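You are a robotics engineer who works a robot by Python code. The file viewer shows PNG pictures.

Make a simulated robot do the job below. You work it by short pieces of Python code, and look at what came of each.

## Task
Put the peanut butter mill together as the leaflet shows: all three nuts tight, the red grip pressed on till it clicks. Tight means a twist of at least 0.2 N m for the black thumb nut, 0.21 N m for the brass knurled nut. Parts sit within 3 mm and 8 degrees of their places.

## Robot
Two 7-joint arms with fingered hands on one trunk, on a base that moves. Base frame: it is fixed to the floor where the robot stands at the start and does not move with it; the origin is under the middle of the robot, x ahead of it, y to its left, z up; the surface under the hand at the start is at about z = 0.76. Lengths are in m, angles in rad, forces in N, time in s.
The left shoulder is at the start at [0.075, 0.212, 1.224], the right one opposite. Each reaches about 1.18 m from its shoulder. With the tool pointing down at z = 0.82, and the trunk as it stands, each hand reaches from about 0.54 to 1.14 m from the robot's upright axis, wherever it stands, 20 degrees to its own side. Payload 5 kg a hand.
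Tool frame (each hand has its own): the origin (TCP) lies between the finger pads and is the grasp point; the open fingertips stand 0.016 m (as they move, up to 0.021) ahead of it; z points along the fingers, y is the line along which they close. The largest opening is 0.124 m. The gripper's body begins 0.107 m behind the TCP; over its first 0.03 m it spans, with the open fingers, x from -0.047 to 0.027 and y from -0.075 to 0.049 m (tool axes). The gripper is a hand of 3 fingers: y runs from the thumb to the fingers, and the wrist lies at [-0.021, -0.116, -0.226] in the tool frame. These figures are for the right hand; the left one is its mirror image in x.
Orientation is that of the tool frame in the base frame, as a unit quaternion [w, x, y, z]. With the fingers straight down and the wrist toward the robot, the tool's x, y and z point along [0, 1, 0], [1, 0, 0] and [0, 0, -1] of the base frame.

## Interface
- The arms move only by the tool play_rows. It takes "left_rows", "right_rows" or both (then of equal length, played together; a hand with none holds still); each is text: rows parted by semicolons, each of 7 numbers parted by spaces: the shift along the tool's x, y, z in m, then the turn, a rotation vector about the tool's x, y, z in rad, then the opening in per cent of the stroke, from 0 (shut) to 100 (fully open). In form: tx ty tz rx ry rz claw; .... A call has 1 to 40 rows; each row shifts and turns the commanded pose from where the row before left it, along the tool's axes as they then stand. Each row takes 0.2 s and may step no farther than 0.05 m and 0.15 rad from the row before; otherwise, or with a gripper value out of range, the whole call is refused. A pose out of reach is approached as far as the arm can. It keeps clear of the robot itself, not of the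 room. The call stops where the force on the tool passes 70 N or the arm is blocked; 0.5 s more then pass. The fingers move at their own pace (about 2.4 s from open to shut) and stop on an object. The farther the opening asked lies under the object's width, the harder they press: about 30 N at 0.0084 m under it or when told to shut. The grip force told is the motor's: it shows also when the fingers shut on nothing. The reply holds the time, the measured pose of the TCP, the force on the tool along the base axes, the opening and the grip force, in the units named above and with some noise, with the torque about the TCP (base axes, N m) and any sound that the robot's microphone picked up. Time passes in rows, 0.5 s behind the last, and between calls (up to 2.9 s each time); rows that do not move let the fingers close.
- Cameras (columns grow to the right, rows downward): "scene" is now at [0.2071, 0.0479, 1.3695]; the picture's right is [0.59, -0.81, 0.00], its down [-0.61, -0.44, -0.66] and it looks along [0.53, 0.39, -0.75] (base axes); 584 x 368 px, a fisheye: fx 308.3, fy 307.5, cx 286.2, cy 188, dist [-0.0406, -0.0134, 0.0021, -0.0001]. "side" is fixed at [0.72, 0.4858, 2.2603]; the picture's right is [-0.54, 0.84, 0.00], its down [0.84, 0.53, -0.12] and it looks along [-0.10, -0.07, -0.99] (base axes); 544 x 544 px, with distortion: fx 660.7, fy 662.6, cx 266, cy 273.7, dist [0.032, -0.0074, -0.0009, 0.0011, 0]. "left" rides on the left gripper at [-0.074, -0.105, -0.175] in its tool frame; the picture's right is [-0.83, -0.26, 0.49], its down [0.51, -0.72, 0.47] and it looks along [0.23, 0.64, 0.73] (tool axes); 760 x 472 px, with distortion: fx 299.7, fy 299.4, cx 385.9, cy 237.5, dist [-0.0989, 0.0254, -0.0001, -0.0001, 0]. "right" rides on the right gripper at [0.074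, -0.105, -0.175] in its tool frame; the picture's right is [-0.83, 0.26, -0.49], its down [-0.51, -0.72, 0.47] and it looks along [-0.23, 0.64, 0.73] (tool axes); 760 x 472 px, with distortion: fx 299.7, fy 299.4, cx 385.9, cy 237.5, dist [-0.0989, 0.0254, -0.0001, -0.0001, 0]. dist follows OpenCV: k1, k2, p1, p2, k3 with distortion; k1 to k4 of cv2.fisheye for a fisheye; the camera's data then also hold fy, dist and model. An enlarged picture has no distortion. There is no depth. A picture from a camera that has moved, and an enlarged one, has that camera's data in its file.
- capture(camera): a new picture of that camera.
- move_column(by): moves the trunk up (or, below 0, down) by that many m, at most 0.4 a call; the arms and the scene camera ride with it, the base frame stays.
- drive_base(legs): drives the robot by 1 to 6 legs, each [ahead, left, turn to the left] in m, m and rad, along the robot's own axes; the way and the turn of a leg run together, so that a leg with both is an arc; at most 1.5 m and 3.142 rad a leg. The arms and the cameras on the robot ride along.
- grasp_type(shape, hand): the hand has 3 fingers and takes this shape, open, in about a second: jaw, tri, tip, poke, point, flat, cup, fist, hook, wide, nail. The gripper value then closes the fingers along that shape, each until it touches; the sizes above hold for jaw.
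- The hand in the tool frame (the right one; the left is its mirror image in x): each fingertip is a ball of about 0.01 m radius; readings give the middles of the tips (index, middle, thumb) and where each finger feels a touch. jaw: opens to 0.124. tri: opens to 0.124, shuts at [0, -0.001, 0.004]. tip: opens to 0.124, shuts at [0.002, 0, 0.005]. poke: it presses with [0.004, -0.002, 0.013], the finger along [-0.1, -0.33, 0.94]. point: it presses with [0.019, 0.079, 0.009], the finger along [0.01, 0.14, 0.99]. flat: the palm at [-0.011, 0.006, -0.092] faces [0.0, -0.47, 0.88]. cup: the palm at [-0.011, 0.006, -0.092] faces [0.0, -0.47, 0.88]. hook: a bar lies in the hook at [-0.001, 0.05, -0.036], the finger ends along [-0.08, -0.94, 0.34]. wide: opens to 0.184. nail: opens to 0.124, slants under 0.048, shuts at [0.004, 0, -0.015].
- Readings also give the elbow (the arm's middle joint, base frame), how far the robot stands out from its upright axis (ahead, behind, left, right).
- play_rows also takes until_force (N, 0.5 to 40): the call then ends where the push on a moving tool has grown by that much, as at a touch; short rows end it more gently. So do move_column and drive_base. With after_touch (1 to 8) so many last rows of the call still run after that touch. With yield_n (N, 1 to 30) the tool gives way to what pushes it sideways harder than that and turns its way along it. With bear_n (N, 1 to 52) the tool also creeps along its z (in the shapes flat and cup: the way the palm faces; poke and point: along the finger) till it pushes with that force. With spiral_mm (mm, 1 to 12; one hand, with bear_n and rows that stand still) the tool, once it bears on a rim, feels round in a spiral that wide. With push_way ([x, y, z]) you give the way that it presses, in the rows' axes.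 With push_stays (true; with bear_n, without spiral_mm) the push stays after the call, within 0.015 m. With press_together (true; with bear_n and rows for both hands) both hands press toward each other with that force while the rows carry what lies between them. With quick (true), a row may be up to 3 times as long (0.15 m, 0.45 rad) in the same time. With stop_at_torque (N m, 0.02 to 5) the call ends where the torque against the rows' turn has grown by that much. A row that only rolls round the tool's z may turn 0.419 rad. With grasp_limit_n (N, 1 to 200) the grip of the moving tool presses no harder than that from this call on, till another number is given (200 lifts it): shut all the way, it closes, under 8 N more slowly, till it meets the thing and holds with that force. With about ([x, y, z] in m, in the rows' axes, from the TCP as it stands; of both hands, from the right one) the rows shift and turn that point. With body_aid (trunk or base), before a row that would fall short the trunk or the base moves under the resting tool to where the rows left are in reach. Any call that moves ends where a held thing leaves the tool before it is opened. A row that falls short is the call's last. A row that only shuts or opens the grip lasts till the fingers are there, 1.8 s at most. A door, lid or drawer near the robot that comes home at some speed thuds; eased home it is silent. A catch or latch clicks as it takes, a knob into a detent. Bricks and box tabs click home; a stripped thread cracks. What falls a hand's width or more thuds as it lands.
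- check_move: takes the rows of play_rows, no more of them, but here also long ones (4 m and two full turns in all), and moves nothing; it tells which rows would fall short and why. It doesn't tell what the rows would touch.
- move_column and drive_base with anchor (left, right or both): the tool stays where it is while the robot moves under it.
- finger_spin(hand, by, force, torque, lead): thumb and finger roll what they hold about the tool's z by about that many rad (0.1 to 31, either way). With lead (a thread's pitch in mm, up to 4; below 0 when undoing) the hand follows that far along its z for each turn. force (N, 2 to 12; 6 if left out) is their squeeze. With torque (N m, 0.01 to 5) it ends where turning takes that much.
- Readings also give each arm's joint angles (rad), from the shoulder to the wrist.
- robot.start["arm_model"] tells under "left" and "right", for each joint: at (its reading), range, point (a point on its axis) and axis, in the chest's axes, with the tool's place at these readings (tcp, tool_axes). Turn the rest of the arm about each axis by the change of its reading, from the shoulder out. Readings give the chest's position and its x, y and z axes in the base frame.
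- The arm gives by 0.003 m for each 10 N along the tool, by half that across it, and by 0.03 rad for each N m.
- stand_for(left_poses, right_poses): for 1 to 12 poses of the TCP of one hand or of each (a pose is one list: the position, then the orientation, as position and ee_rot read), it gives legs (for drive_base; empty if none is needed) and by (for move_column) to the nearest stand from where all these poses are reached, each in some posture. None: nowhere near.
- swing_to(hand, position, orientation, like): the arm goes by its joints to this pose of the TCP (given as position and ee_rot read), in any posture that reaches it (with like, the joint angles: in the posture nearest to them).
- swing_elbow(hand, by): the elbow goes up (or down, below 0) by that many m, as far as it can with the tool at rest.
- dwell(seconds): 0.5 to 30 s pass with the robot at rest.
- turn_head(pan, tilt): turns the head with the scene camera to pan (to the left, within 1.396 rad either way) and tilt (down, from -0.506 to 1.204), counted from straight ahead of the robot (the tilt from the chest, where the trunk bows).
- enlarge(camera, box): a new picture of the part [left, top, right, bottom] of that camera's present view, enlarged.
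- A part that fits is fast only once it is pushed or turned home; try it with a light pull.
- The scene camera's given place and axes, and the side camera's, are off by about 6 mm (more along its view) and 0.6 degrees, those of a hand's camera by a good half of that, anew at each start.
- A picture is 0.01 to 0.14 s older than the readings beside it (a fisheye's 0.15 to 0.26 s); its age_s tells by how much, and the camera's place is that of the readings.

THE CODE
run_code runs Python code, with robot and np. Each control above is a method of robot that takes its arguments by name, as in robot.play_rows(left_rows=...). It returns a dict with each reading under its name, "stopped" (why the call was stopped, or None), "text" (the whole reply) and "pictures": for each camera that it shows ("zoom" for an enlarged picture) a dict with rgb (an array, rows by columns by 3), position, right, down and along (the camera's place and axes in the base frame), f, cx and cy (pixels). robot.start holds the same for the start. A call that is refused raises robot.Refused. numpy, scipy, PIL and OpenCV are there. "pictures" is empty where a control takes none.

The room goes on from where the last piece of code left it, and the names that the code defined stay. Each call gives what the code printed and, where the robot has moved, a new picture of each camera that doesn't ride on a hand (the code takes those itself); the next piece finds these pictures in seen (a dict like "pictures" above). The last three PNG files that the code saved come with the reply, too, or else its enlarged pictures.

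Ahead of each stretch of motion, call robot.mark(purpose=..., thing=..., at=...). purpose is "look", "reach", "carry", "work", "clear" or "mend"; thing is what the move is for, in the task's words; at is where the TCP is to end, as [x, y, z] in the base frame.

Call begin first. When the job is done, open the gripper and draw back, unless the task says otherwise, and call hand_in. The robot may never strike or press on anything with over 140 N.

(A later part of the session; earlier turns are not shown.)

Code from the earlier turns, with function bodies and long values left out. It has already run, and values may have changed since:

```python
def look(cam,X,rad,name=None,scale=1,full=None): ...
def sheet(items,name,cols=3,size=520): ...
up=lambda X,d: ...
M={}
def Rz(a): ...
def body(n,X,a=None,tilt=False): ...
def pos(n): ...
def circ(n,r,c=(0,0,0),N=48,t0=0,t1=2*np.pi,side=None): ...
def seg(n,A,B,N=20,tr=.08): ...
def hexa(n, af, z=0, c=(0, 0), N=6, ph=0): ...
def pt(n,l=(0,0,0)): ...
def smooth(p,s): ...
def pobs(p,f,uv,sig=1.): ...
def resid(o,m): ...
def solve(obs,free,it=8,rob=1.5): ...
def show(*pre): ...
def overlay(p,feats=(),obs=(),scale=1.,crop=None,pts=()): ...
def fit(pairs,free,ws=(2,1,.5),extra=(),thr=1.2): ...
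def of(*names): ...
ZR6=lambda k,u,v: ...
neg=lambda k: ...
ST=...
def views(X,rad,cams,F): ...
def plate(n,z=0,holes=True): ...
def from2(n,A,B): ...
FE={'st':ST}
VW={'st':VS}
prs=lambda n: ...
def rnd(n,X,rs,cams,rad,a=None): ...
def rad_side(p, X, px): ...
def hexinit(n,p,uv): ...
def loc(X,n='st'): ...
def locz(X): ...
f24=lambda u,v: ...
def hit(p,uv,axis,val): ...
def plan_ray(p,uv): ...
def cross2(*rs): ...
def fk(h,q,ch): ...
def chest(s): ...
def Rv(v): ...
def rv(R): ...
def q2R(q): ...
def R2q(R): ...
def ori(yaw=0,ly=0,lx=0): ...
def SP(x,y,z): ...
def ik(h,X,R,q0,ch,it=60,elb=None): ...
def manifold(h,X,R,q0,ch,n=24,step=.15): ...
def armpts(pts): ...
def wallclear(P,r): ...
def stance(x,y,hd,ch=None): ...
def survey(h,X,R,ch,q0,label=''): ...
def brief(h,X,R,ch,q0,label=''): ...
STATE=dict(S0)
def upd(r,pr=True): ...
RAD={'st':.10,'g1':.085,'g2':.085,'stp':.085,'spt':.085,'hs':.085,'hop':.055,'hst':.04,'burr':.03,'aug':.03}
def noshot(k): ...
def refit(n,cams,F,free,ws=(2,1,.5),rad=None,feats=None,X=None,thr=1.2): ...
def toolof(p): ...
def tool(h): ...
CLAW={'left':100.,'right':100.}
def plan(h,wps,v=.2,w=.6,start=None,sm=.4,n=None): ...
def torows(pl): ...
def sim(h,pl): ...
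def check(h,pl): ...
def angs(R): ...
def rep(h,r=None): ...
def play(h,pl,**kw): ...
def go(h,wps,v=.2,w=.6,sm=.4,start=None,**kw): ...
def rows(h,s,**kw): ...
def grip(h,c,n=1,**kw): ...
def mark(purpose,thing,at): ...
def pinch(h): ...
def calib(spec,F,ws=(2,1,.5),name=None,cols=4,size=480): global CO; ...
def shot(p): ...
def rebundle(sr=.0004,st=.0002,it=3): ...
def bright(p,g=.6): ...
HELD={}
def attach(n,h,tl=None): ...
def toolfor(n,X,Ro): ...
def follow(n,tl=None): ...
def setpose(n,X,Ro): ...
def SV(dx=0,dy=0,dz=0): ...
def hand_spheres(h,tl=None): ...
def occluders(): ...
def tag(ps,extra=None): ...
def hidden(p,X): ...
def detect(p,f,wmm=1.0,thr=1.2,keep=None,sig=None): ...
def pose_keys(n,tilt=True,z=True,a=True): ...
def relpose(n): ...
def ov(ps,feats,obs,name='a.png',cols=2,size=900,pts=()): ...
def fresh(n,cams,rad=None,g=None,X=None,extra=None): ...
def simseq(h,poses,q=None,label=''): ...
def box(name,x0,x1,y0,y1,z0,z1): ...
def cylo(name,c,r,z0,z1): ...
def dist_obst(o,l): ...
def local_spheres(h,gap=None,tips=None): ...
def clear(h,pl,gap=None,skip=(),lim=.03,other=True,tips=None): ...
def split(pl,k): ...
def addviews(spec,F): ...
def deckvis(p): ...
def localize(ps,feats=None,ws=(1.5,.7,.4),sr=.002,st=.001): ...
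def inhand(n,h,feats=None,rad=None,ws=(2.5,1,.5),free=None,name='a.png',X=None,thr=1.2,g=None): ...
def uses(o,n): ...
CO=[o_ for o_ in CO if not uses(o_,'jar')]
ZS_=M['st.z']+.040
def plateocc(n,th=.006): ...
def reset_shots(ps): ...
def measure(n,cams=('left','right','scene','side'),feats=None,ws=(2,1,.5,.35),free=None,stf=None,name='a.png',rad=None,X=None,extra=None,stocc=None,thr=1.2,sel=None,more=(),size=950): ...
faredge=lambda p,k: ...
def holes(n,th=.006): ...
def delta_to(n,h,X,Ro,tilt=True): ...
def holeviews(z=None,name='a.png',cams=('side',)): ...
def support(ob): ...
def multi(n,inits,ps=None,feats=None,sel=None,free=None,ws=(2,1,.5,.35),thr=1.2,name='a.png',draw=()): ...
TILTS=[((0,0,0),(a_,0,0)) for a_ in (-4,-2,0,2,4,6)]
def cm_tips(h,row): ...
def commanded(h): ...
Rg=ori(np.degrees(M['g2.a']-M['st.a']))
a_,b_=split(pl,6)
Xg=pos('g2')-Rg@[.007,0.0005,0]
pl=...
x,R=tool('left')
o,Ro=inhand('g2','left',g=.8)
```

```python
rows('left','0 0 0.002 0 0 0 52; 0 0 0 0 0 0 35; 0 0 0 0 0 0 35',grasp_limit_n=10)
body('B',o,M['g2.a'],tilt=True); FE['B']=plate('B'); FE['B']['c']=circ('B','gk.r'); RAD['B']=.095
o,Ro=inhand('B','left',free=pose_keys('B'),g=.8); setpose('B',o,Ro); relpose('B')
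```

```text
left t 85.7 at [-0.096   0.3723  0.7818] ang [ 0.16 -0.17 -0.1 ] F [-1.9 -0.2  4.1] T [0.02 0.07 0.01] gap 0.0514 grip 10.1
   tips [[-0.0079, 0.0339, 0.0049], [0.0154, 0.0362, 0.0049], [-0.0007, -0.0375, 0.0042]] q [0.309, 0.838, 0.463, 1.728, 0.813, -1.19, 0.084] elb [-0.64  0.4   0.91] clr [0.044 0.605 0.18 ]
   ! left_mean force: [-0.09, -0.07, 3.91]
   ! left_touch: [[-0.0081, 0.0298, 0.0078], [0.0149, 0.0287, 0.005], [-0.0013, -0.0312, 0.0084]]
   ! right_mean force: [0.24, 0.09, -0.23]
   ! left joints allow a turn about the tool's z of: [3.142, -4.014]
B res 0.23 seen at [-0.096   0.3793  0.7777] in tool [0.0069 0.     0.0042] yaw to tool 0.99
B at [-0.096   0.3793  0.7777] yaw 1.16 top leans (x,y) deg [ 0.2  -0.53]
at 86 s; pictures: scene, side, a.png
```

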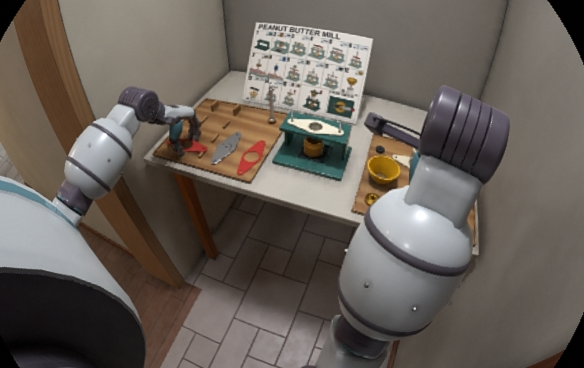

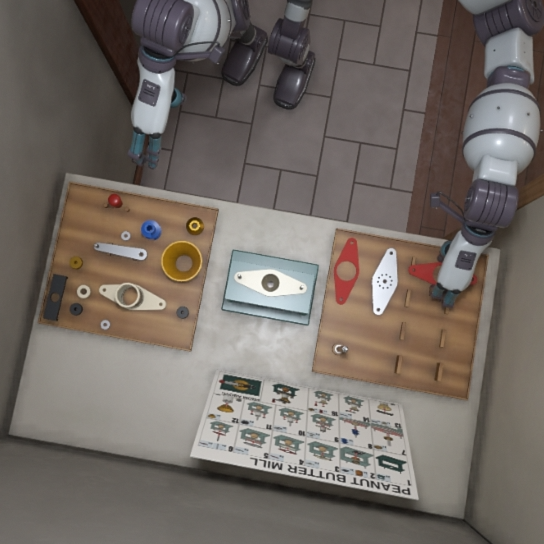

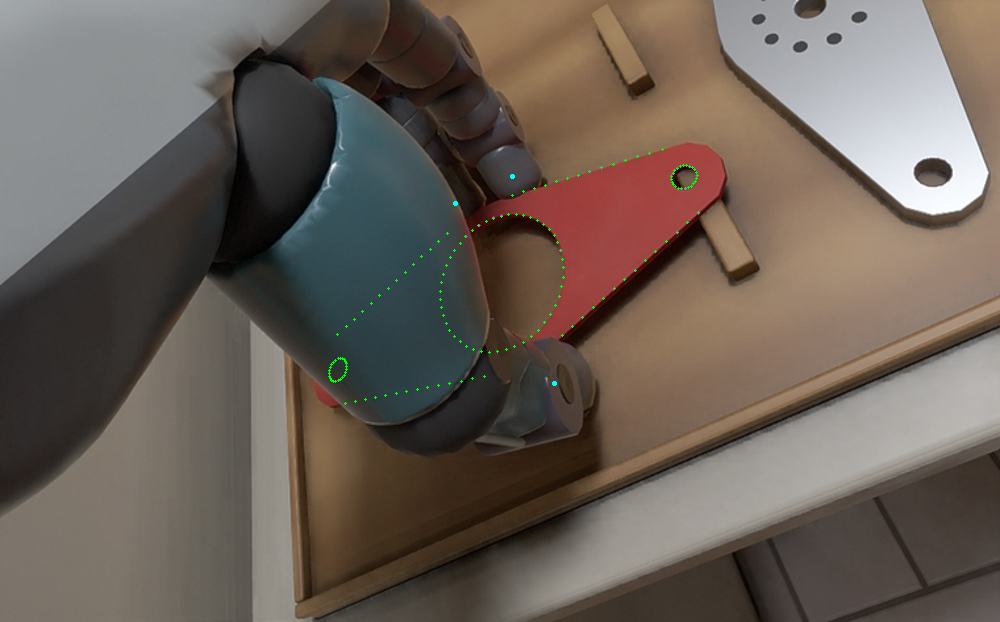

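```python
def cmdpose(h):
    x,R=tool(h); return x+commanded(h).mean(0),R
attach('B','left'); x,R=cmdpose('left')
Xh,Rh=toolfor('B',SP(0,0,ZS_+.003+.010),Rz(M['st.a']))
Rh=Rz(M['st.a']-M['B.a'])@R
mark('carry','red gasket',up(Xh,-.035))
pl=plan('left',[(up(x,.015),None,{'v':.03}),(up(x,.05),None,{'v':.1}),(SP(-.06,.24,.92),Rh),(SP(-.015,.08,.955),Rh),(up(Xh,.028),Rh,{'v':.14}),(up(Xh,.012),Rh,{'v':.05}),(Xh,Rh,{'v':.025})],v=.18,start=(x,R))
clear('left',pl,gap=.052); sim('left',pl)
play('left',pl); follow('B')
STF={k:v for k,v in ST.items() if k!='hole'}
ob=measure('B',stf=STF,stocc=plateocc('B',.003),X=SP(0,0,.895),sel=faredge,ws=(1.5,),name=None)
ob=multi('B',TILTS[:5],sel=faredge); holes('B',.003); print((commanded('left')@Rz(M['st.a'])*1000).mean(0).round(2))
```

```text
clear: table -1.4 mm (row 1)
sim rows 24 q [ 1.08  0.69 -0.31  1.87  0.5  -1.64  0.62] minmargin [1.46 1.09 2.08 0.59 2.03 0.33 2.39] elb [-0.41  0.26  0.93] clr [0.041 0.474 0.179]
left t 90.8 at [-0.0004 -0.0073  0.9253] ang [-0.96  0.08 -0.09] F [-0.9  0.8 -0.7] T [ 0.01 -0.01 -0.02] gap 0.0507 grip 10.0
   tips [[-0.0083, 0.0334, 0.0048], [0.0162, 0.0342, 0.0048], [0.0001, -0.036, 0.0026]] q [1.077, 0.681, -0.291, 1.869, 0.492, -1.641, 0.607] elb [-0.41  0.26  0.93] clr [0.207 0.475 0.182]
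   ! left_touch: [[-0.0069, 0.0259, 0.0053], [0.014, 0.0277, 0.0053], [0.0007, -0.0278, 0.0041]]
   ! left joints allow a turn about the tool's z of: [3.665, -0.698]
res 1.03 {'left': [0.7, -0.6, 1.0, 0.0, -0.1, -0.7], 'right': [-1.5, 0.7, -1.5, -0.1, -1.1, -0.0], 'scene': [1.2, -0.6, -0.3, 0.5, 1.0, 1.0], 'side': [-0.0, -0.0, -0.0, -0.0, 0.0, -0.3]}
B at [ 0.0002 -0.0001  0.9206] yaw -0.34 top leans (x,y) deg [-0.29  0.56]
support 195 res 0.74
B at [ 0.0002 -0.0001  0.9206] yaw -0.34 top leans (x,y) deg [-0.4   0.57]
holes (mm off studs) [ 0.66 -0.09  9.8 ] [-0.13 -0.08 11.12]
[ 0.97  0.53 -1.08]
at 91 s; pictures: scene, side, a.png
```

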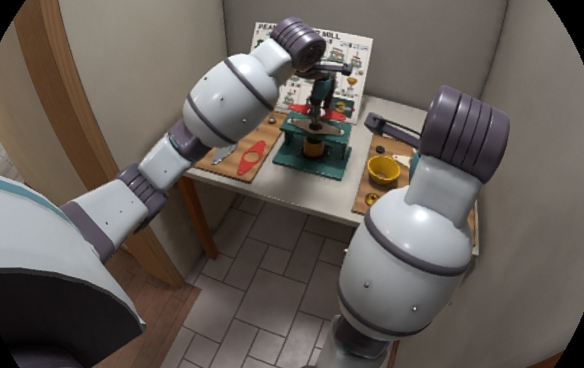

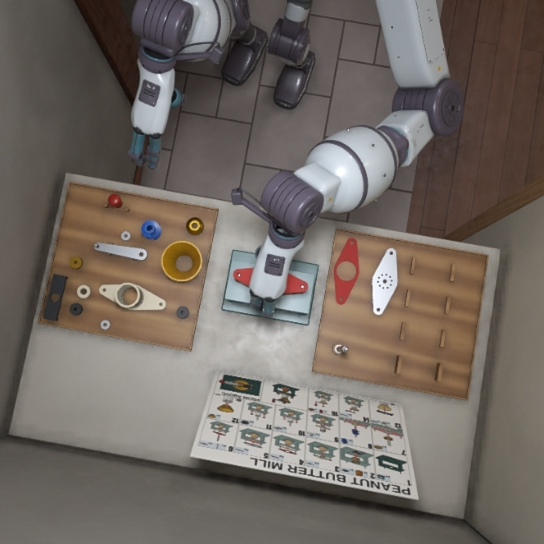

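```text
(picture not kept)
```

```python
attach('B','left'); x,R=tool('left'); Rt=Rz(np.radians(.2))@R
go('left',[(x+SV(-.0004,0,-.003),Rt),(x+SV(-.0004,0,-.0145),Rt)],v=.02,sm=.2,until_force=2.5); follow('B')
ob=measure('B',stf=STF,stocc=plateocc('B',.003),X=SP(0,0,.895),sel=faredge,ws=(1.5,),name=None)
ob=multi('B',TILTS[:5],sel=faredge,name=None); holes('B',.003); print((commanded('left')@Rz(M['st.a'])*1000).mean(0).round(2))
ov(VW['B'][2:],FE['B'].values(),ob,size=800)
```

```text
left t 92.2 at [ 0.0004 -0.0065  0.9092] ang [-0.98  0.12 -0.07] F [-0.4  0.1 -0.7] T [-0.02 -0.04 -0.01] gap 0.0505 grip 9.5
   tips [[-0.0083, 0.0334, 0.0048], [0.0162, 0.0342, 0.0048], [0.0001, -0.036, 0.0026]] q [1.056, 0.679, -0.293, 1.862, 0.482, -1.616, 0.607] elb [-0.42  0.26  0.92] clr [0.209 0.476 0.174]
   ! left_touch: [[-0.0063, 0.0262, 0.0048], [0.0137, 0.0284, 0.0048], [0.0007, -0.0284, 0.0039]]
   ! left joints allow a turn about the tool's z of: [3.665, -0.698]
res 1.40 {'left': [0.7, -2.1, 3.7, 0.4, -0.4, -0.9], 'right': [0.9, 1.5, -0.6, -0.7, -0.1, 0.3], 'scene': [-0.1, -1.1, 0.1, 0.9, -0.1, 0.6], 'side': [-0.0, 0.1, 0.0, 0.1, 0.0, -0.2]}
B at [0.0004 0.0004 0.9058] yaw -0.33 top leans (x,y) deg [-0.65  0.61]
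support 128 res 1.56
B at [0.0005 0.0002 0.9065] yaw -0.40 top leans (x,y) deg [-0.46  0.08]
holes (mm off studs) [ 0.98  0.19 -3.71] [ 0.05  0.2  -3.54]
[-0.32 -0.23  0.57]
at 92 s; pictures: scene, side, a.png
```

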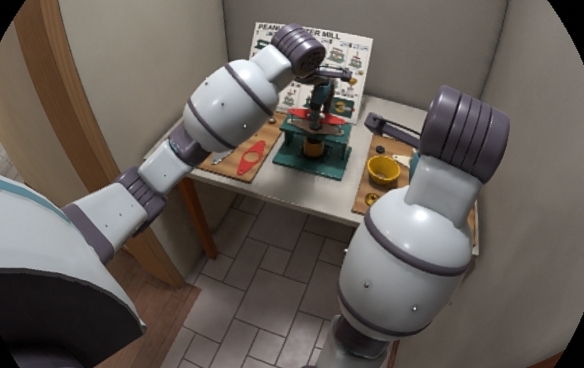

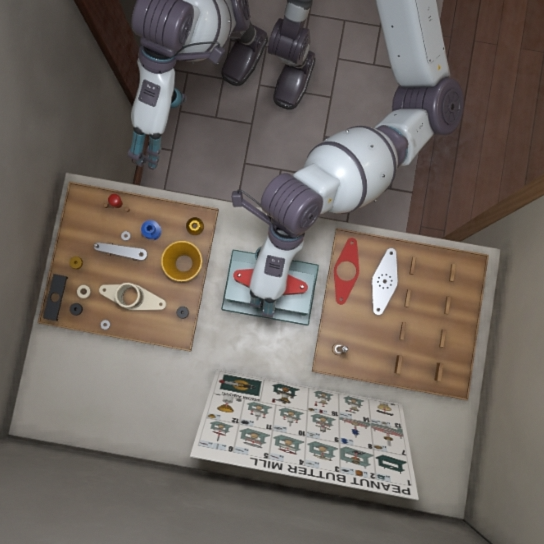

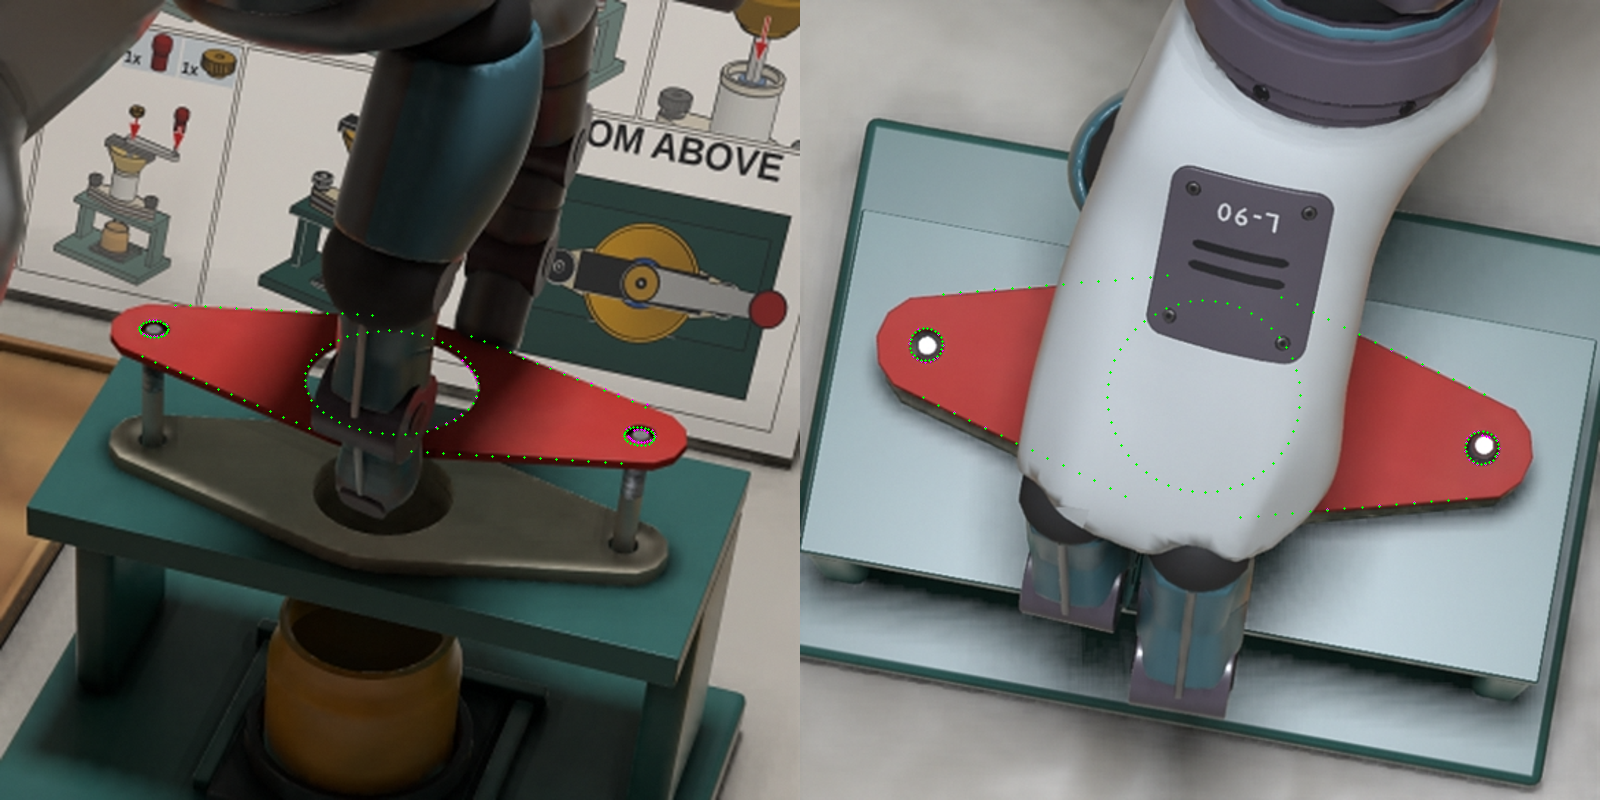

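```python
x,R=tool('left')
go('left',[(x+SV(-.0005,-.0002,-.028),None)],v=.025,sm=.2,until_force=3,start=cmdpose('left'))
x,R=tool('left')
if x[2]<.888:
    mark('clear','red gasket',up(x,.05))
    go('left',[(up(x,.001),None,{'claw':54,'t':.7}),(up(x,.05),None,{'v':.1})],sm=.3)
    setpose('B',SP(0,0,M['st.z']+.008),Rz(M['st.a']))
    ob=measure('B',stf=STF,stocc=plateocc('B',.003),X=SP(0,0,.885),sel=faredge,ws=(1.5,.7,.35),size=800); holes('B',.003)
```

```text
left t 93.9 at [ 0.0001 -0.0054  0.8839] ang [-0.96  0.09  0.06] F [-0.   0.2  3.3] T [ 0.   -0.08  0.03] gap 0.0504 grip 10.0
   tips [[-0.0083, 0.0334, 0.0048], [0.0162, 0.0342, 0.0048], [0.0001, -0.036, 0.0026]] q [1.018, 0.675, -0.297, 1.85, 0.461, -1.569, 0.609] elb [-0.43  0.26  0.91] clr [0.212 0.476 0.16 ]
   ! left_touch: [[-0.0093, 0.0293, 0.0085], [0.0135, 0.0276, 0.0052], [0.0008, -0.0279, 0.0047]]
   ! left joints allow a turn about the tool's z of: [3.665, -0.873]
left t 97.1 at [-0.0002 -0.0067  0.9315] ang [-0.94  0.06 -0.13] F [ 0.6 -0.3 -0.2] T [-0.   -0.01 -0.01] gap 0.0679 grip 0.1
   tips [[-0.008, 0.0432, 0.0048], [0.0158, 0.0434, 0.005], [-0.0006, -0.0449, 0.0042]] q [1.086, 0.677, -0.286, 1.871, 0.494, -1.655, 0.602] elb [-0.41  0.26  0.93] clr [0.209 0.475 0.185]
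   ! left joints allow a turn about the tool's z of: [3.665, -0.698]
res 0.77 {'left': [0.1, 0.8, 0.2, 0.1, -0.8, -0.4], 'right': [0.6, -0.6, -0.5, 0.1, -0.1, 0.8], 'scene': [0.3, -0.5, -0.4, 0.4, 0.3, 0.5], 'side': [0.0, -0.1, -0.0, -0.1, -0.0, -0.2]}
B at [-0.0002 -0.0001  0.8752] yaw -0.21 top leans (x,y) deg [0.11 0.08]
holes (mm off studs) [  0.01  -0.12 -35.12] [ -0.48  -0.12 -34.92]
at 97 s; pictures: scene, side, a.png
```

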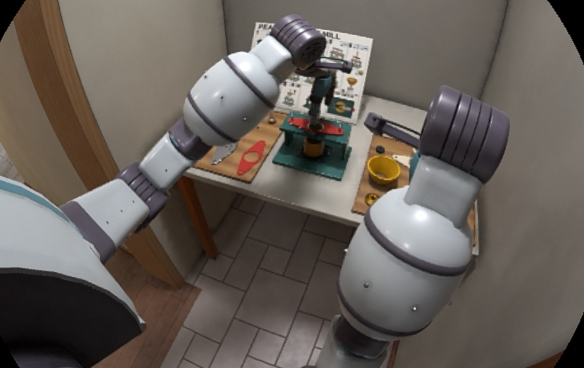

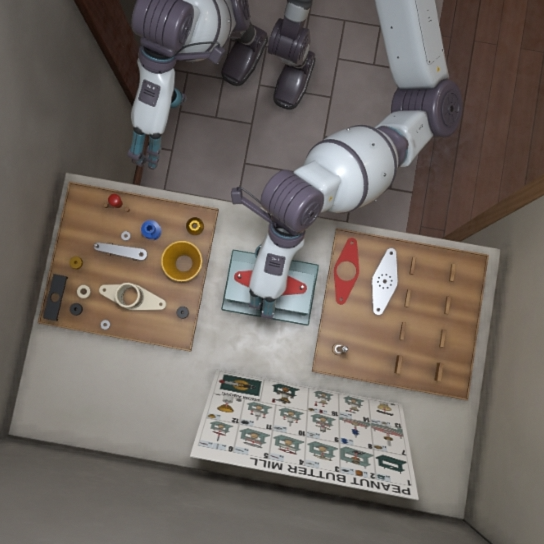

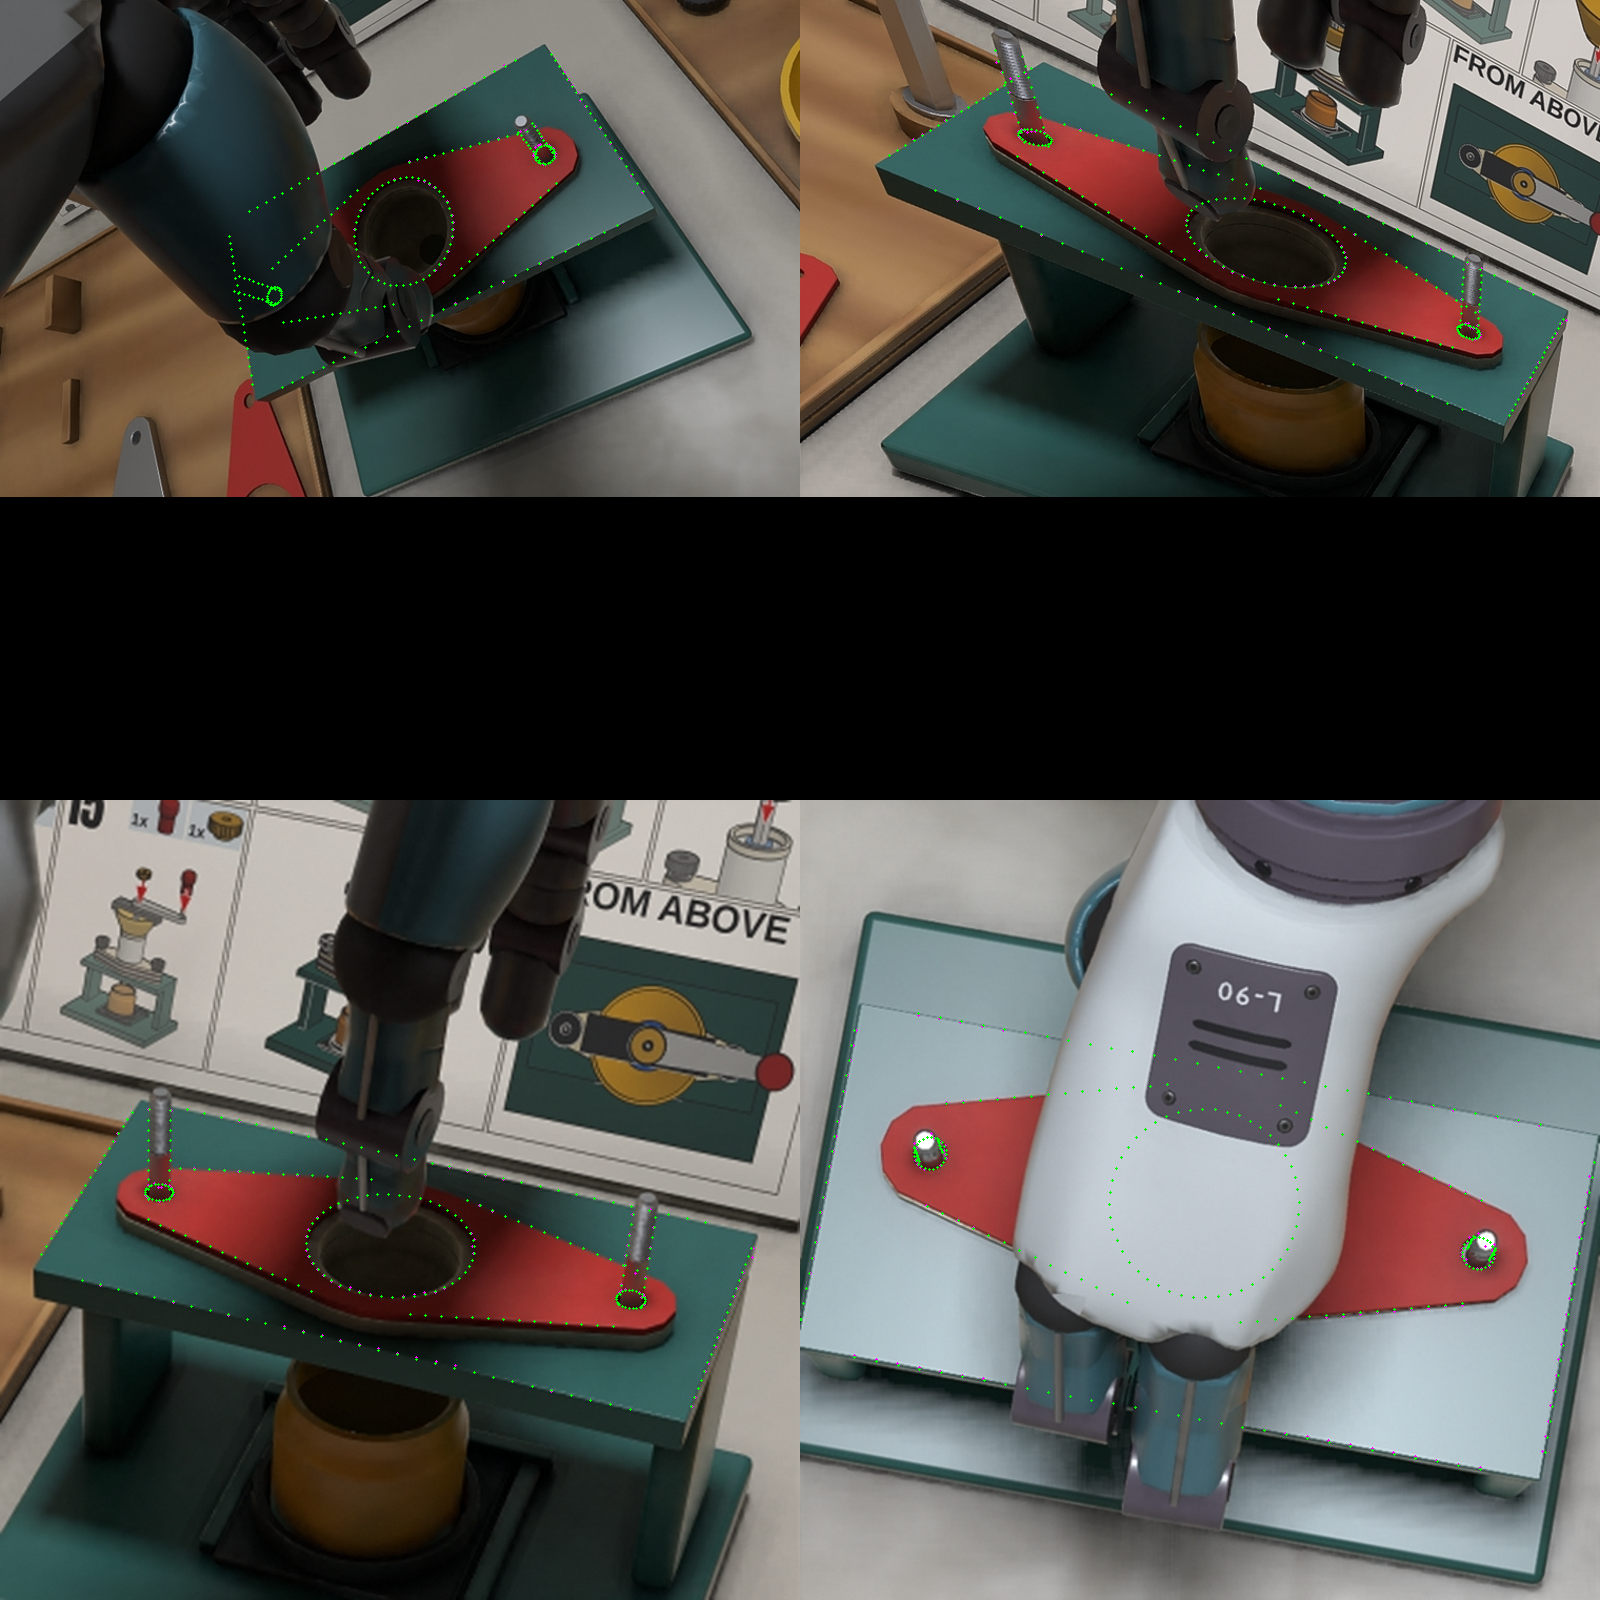

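```python
box('stack',-.029,.029,-.078,.078,.867,.8752)
x,R=cmdpose('left')
Rg=ori(np.degrees(M['stp.a']-M['st.a'])); Xg=pos('stp')-Rg@[.004,0,0]; Xg[2]=.782
print(locz(pos('stp')),angs(Rg))
pl=plan('left',[(SP(-.015,.06,.955),ori(-15)),(SP(-.05,.22,.90),ori(-75),{'claw':52}),(up(Xg,.045),Rg),(up(Xg,.016),Rg,{'v':.06})],v=.2,w=.7,start=(x,R))
check('left',pl); clear('left',pl)
```

```text
[-0.059   0.2523  0.7721] [-93.5777  -0.      -0.    ]
sim rows 17 q [ 0.9   0.96 -0.11  1.28  1.57 -1.67 -1.46] minmargin [1.89 1.1  2.3  0.63 1.27 0.32 1.54] elb [-0.48  0.38  0.98] clr [0.045 0.487 0.155]
every row is in reach
left fingertips at the last pose, as now bent (base frame): [[0.446, 0.578, 0.794], [0.469, 0.586, 0.794], [0.424, 0.663, 0.795]]
clear: studL 18.6 mm (row 6), table 15.0 mm (row 17)
at 97 s; pictures: scene, side
```

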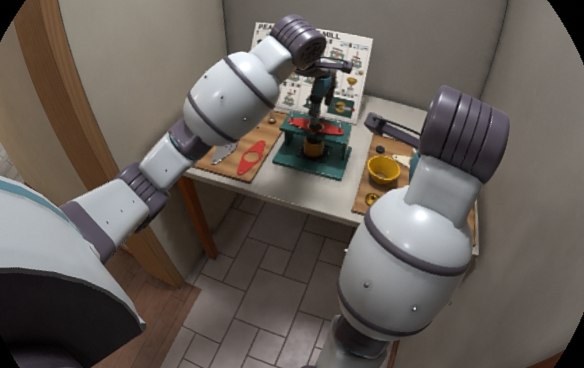

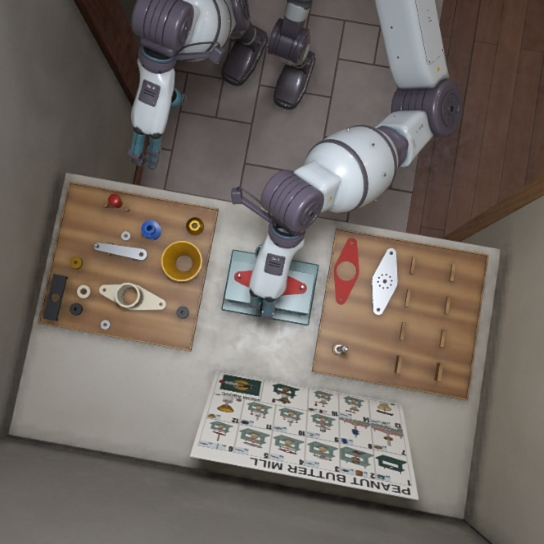

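```python
mark('reach','steel sieve plate',Xg)
play('left',pl)
M.update({'stl.w1':.0263,'stl.w2':.0115,'stl.ph':0.})
def steel(n):
    F={}
    for i,(sx,sy) in enumerate([(1,1),(1,-1),(-1,1),(-1,-1)]):
        F['e%d'%i]=seg(n,((lambda m,s=sx:s*m['stl.w1']),sy*.012,0),((lambda m,s=sx:s*m['stl.w2']),sy*.066,0),14,.03)
    F['hL']=circ(n,'stl.hr',(0,'st.sy',0),24); F['hR']=circ(n,'stl.hr',(0,neg('st.sy'),0),24); F['c']=circ(n,'stl.r',N=24)
    for i in range(10):
        F['p%d'%i]=circ(n,'stl.r2',((lambda m,i=i:m['stl.pr']*np.cos(m['stl.ph']+i*np.pi/5)),(lambda m,i=i:m['stl.pr']*np.sin(m['stl.ph']+i*np.pi/5)),0),10)
    return F
FE['stp']=steel('stp'); M['stl.pr']=.0148; M['stl.r2']=.002
old=[o_['p'] for o_ in CO if uses(o_,'stp') and o_['p']['cam']=='side'][:1]
best=None
for ph in (0,np.pi/10):
    M['stl.ph']=ph; ob,e=fit([(p,f) for p in old for f in FE['stp'].values()],lambda k:k.startswith('stl.') and k!='stl.ph',(1,.5,.3)); s=support(ob); print(ph,s,e)
    if best is None or s>best[0]: best=(s,{k:M[k] for k in M if k.startswith('stl.')})
M.update(best[1]); show('stl.')
o,Ro=inhand('stp','left',g=.8)
```

```text
left t 100.9 at [-0.0638  0.2532  0.7983] ang [-93.37   0.12  -0.3 ] F [-0.4  0.1  0.9] T [0.04 0.   0.02] gap 0.0647 grip 0.1
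   tips [[-0.0074, 0.0421, 0.0049], [0.0157, 0.0422, 0.0047], [0.0008, -0.0437, 0.0038]] q [0.895, 0.953, -0.098, 1.285, 1.562, -1.677, -1.454] elb [-0.48  0.38  0.98] clr [0.048 0.602 0.155]
   ! left joints allow a turn about the tool's z of: [1.745, -2.967]
0 141.42263159213803 0.6573414109810218
0.3141592653589793 210.72312764679546 0.4113516556239619
stl.r=0.0047(0.1)  stl.pr=0.0155(0.0)  stl.r2=0.0020(0.0)  stl.hr=0.0041(0.0)  stl.w1=0.0264(0.1)  stl.w2=0.0116(0.1)  stl.ph=0.3142(0.0)
stp res 0.40 seen at [-0.0593  0.2552  0.7728] in tool [ 0.0044 -0.0021  0.0255] yaw to tool -0.21
at 101 s; pictures: scene, side, a.png
```

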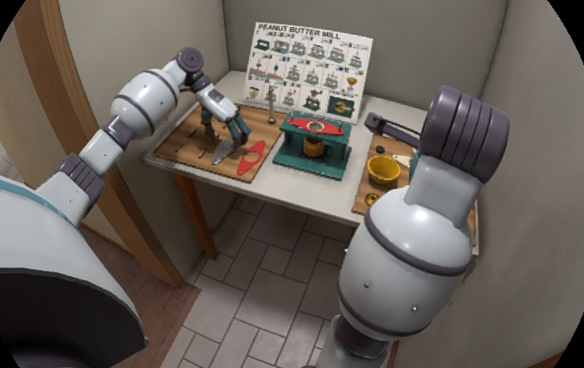

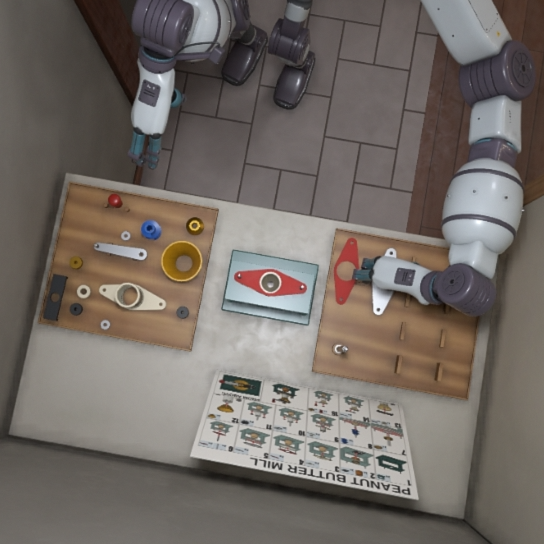

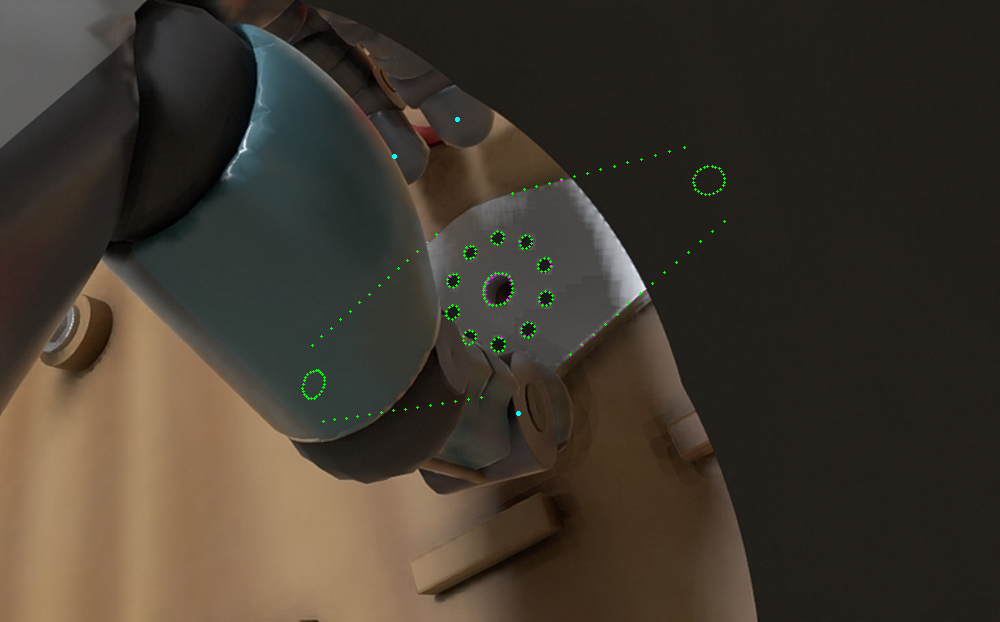

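```python
x,R=tool('left'); d=R@np.array([.0004,-.0014,0])
go('left',[(up(x+d,-.005),None),(up(x+d,-.020),None)],v=.025,sm=.2,until_force=3,start=cmdpose('left'))
rows('left','0 0 0.0025 0 0 0 52; 0 0 0 0 0 0 33; 0 0 0 0 0 0 33',grasp_limit_n=14)
body('C',o,M['stp.a'],tilt=True); FE['C']=steel('C'); RAD['C']=.095
o,Ro=inhand('C','left',free=pose_keys('C'),g=.8,name=None); setpose('C',o,Ro); relpose('C')
sheet([bright(look(c,pos('C'),.05)) for c in ('left','right','scene')],'a.png',3,660)
```

```text
left t 102.7 at [-0.0626  0.2552  0.7822] ang [-93.46   0.2   -0.23] F [ 0.1 -0.4  0.4] T [-0.04  0.04  0.02] gap 0.0647 grip 0.0
   tips [[-0.0074, 0.0421, 0.0049], [0.0157, 0.0422, 0.0047], [0.0008, -0.0437, 0.0038]] q [0.895, 0.939, -0.106, 1.255, 1.55, -1.665, -1.484] elb [-0.48  0.37  0.97] clr [0.05  0.601 0.143]
   ! left_touch: [[-0.0137, 0.0449, 0.0162], -, -]
   ! left joints allow a turn about the tool's z of: [1.745, -5.585]
   ! stopped in row 6 (left hand): the force on the tool changed by as much as was asked; the commanded pose now lies on the row's line, as far along as the tool got
left t 104.0 at [-0.0634  0.2545  0.7822] ang [-93.34   0.24  -0.2 ] F [0.1 0.6 6.5] T [-0.08  0.06  0.03] gap 0.0512 grip 4.6
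   tips [[-0.009, 0.0373, 0.0055], [0.0151, 0.0347, 0.0041], [-0.0003, -0.0347, 0.0043]] q [0.897, 0.937, -0.106, 1.253, 1.552, -1.665, -1.484] elb [-0.48  0.37  0.97] clr [0.051 0.6   0.143]
   ! left_mean force: [-0.44, 0.21, 5.51]
   ! left_touch: [[-0.0139, 0.0398, 0.0157], [0.0124, 0.0269, 0.0094], [0.0017, -0.029, 0.0093]]
   ! right_mean force: [-0.38, 0.06, 0.06]
   ! left joints allow a turn about the tool's z of: [1.745, -5.411]
C res 0.52 seen at [-0.0607  0.254   0.7729] in tool [0.0028 0.0004 0.0093] yaw to tool -0.38
C at [-0.0607  0.254   0.7729] yaw -93.72 top leans (x,y) deg [0.06 0.31]
Traceback (most recent call last):
  File "code72", line 7, in <module>
    sheet([bright(look(c,pos('C'),.05)) for c in ('left','right','scene')],'a.png',3,660)
           ~~~~~~^^^^^^^^^^^^^^^^^^^^^^
  File "code27", line 30, in bright
    def bright(p,g=.6): return Image.fromarray((255*(p['rgb']/255.)**g).astype(np.uint8))
                                                     ~^^^^^^^
TypeError: 'NoneType' object is not subscriptable
at 104 s; pictures: scene, side, 738_zoom.png, 742_zoom.png
```

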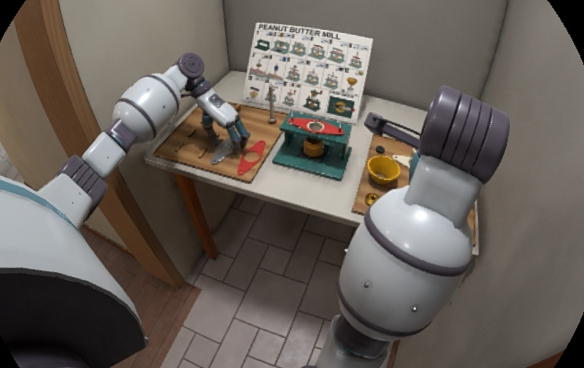

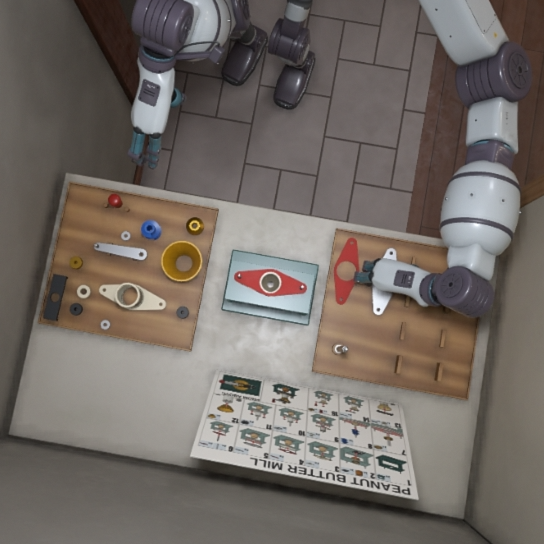

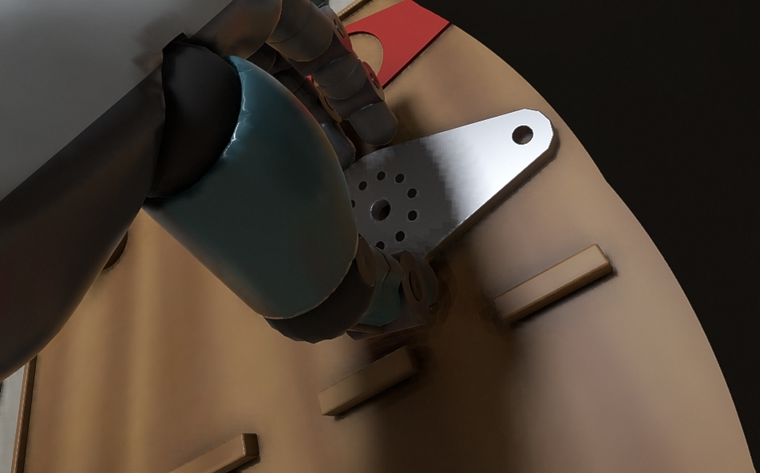

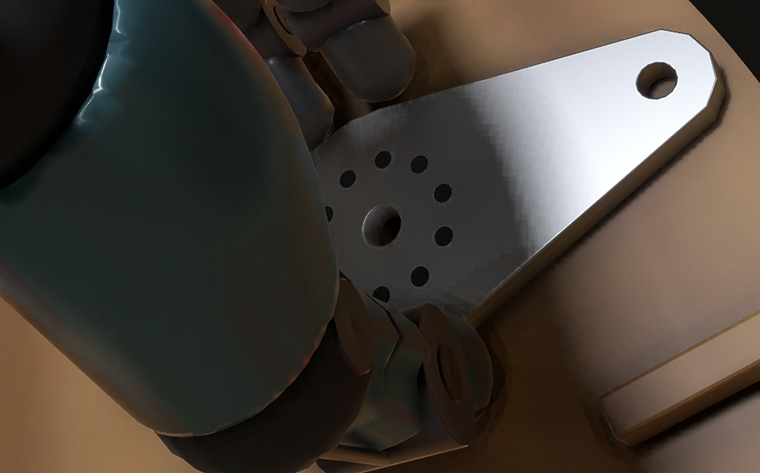

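```python
print((commanded('left')@Rz(M['st.a'])*1000).mean(0).round(2))
rows('left','0 0 -0.0018 0 -0.015 0 33; 0 0 0 0 0 0 20; 0 0 0 0 0 0 20',grasp_limit_n=14)
sheet([bright(look(c,pos('C'),.05)) for c in ('left','scene')],'a.png',2,800)
```

```text
[ 0.57  0.27 -1.37]
left t 104.7 at [-0.0623  0.2544  0.7822] ang [-93.28   0.84  -0.42] F [0.4 1.8 3.5] T [ 0.06 -0.03 -0.02] gap 0.0497 grip 4.7
   tips [[-0.0086, 0.0343, 0.0043], [0.0157, 0.0332, 0.0043], [0.0003, -0.0344, 0.0036]] q [0.904, 0.939, -0.113, 1.25, 1.548, -1.674, -1.475] elb [-0.48  0.37  0.98] clr [0.051 0.6   0.144]
   ! left_mean force: [-0.29, 0.89, 2.97]
   ! left_touch: [[-0.0066, 0.0268, 0.0093], [0.0135, 0.0277, 0.0089], [0.001, -0.0278, 0.009]]
   ! right_mean force: [-0.63, -0.08, -0.23]
   ! left joints allow a turn about the tool's z of: [1.745, -2.967]
at 105 s; pictures: scene, side, a.png
```

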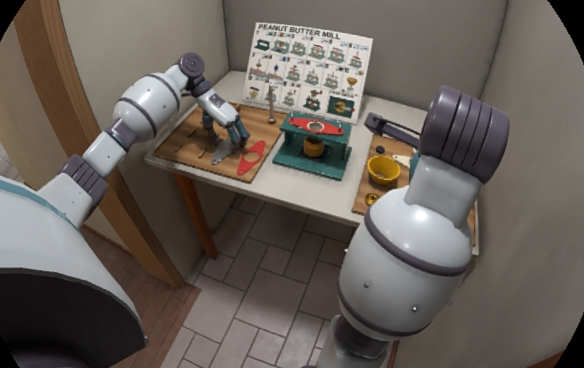

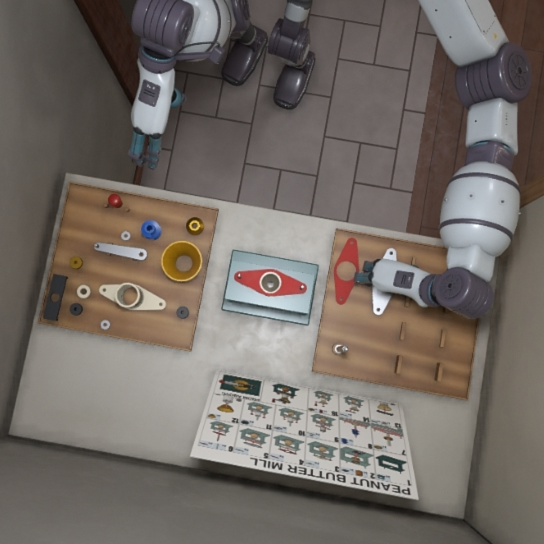

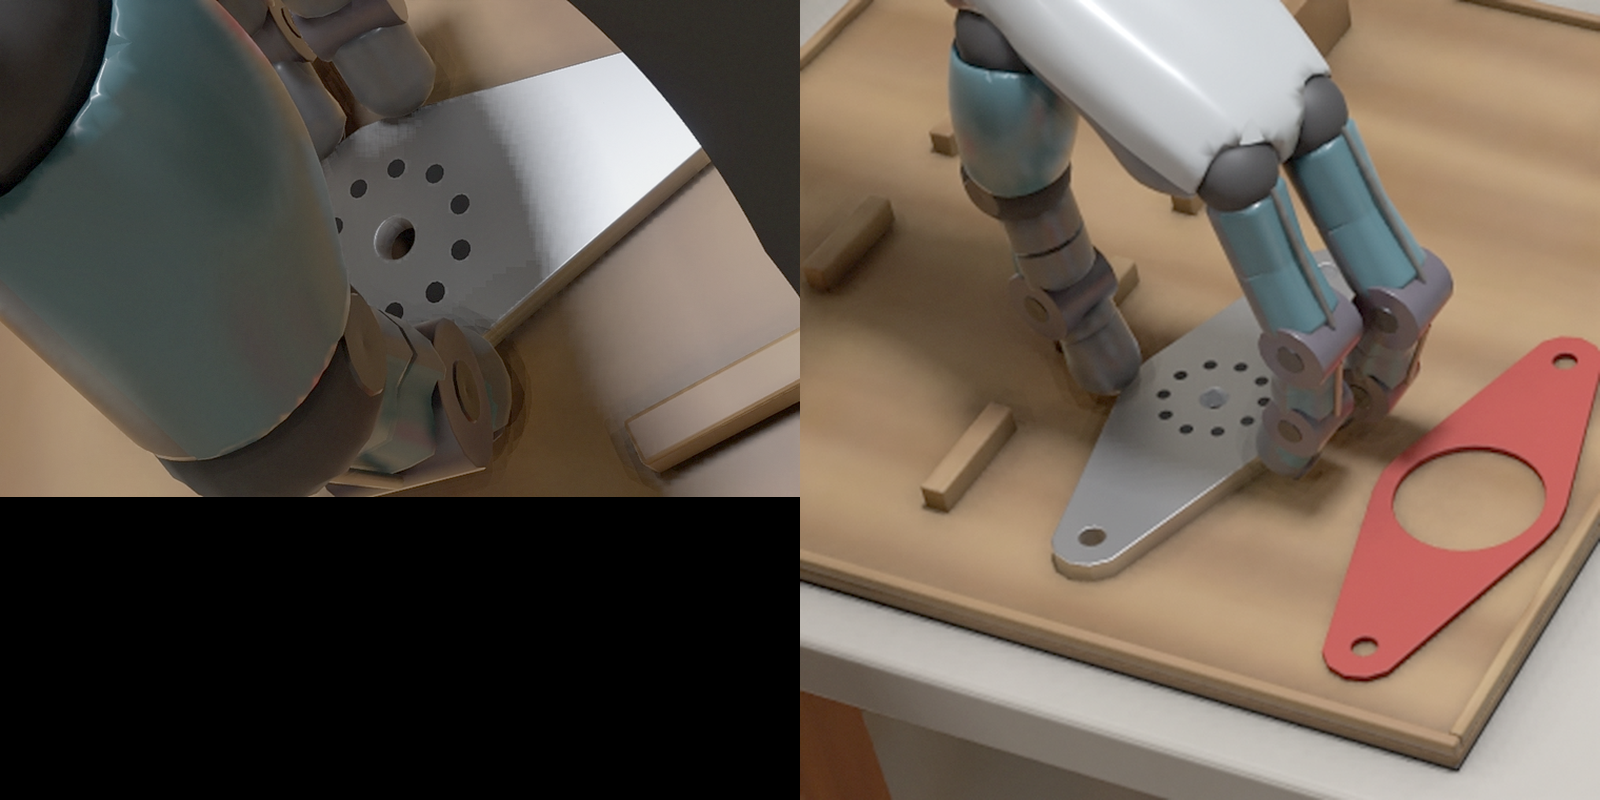

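```python
import inspect
print(STATE['text'])
X=pos('C')
ps=[look(c,X,0.1) for c in ('left','scene','side','right')]
sheet(ps,'a.png',2,900)
print(HELD.keys(), CLAW)
```

```text
t: 104.7
left_position: [0.4395, 0.6225, 0.7818]
left_ee_rot: [-0.002, 0.985, 0.171, -0.007]
left_contact_force: [-0.3, 1.8, 3.5]
left_mean force: [-0.29, 0.89, 2.97]
left_ft_torque: [0.07, 0.0, -0.02]
left_finger_gap: 0.0497
left_grasp_force: 4.7
left_shape: jaw
left_fingertips: [[-0.0086, 0.0343, 0.0043], [0.0157, 0.0332, 0.0043], [0.0003, -0.0344, 0.0036]]
left_touch: [[-0.0066, 0.0268, 0.0093], [0.0135, 0.0277, 0.0089], [0.001, -0.0278, 0.009]]
left_joint angles: [0.904, 0.939, -0.113, 1.25, 1.548, -1.674, -1.475]
left_elbow: [0.0144, 0.5667, 0.9768]
right_position: [0.4635, 0.0743, 0.9785]
right_ee_rot: [0.0, 0.658, 0.753, 0.0]
right_contact_force: [-0.6, 0.1, -0.8]
right_mean force: [-0.63, -0.08, -0.23]
right_ft_torque: [0.03, 0.04, 0.01]
right_finger_gap: 0.1238
right_grasp_force: 0.1
right_shape: jaw
right_fingertips: [[0.0091, 0.0714, 0.0051], [-0.0162, 0.0721, 0.0054], [-0.0001, -0.0728, 0.0023]]
right_joint angles: [0.838, -0.41, -0.386, 2.227, -0.541, -2.012, 0.033]
right_elbow: [0.1302, -0.0254, 0.8288]
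left joints allow a turn about the tool's z of: [1.745, -2.967]
trunk travel left (down, up): [-0.419, 0.145]
robot x, y, heading: [-0.1234, -0.0494, 0.139]
stands out: [0.698, 0.264, 0.793, 0.299]
chest position: [-0.0663, -0.0426, 1.2332]
chest axes: [[0.8718, 0.1188, -0.4752], [-0.1349, 0.9909, 0.0002], [0.4709, 0.064, 0.8799]]
head pan, tilt: [0.627, 0.853]
dict_keys(['dr', 'jar', 'A', 'B']) {'left': 20.0, 'right': 100.0}
at 105 s; pictures: a.png
```

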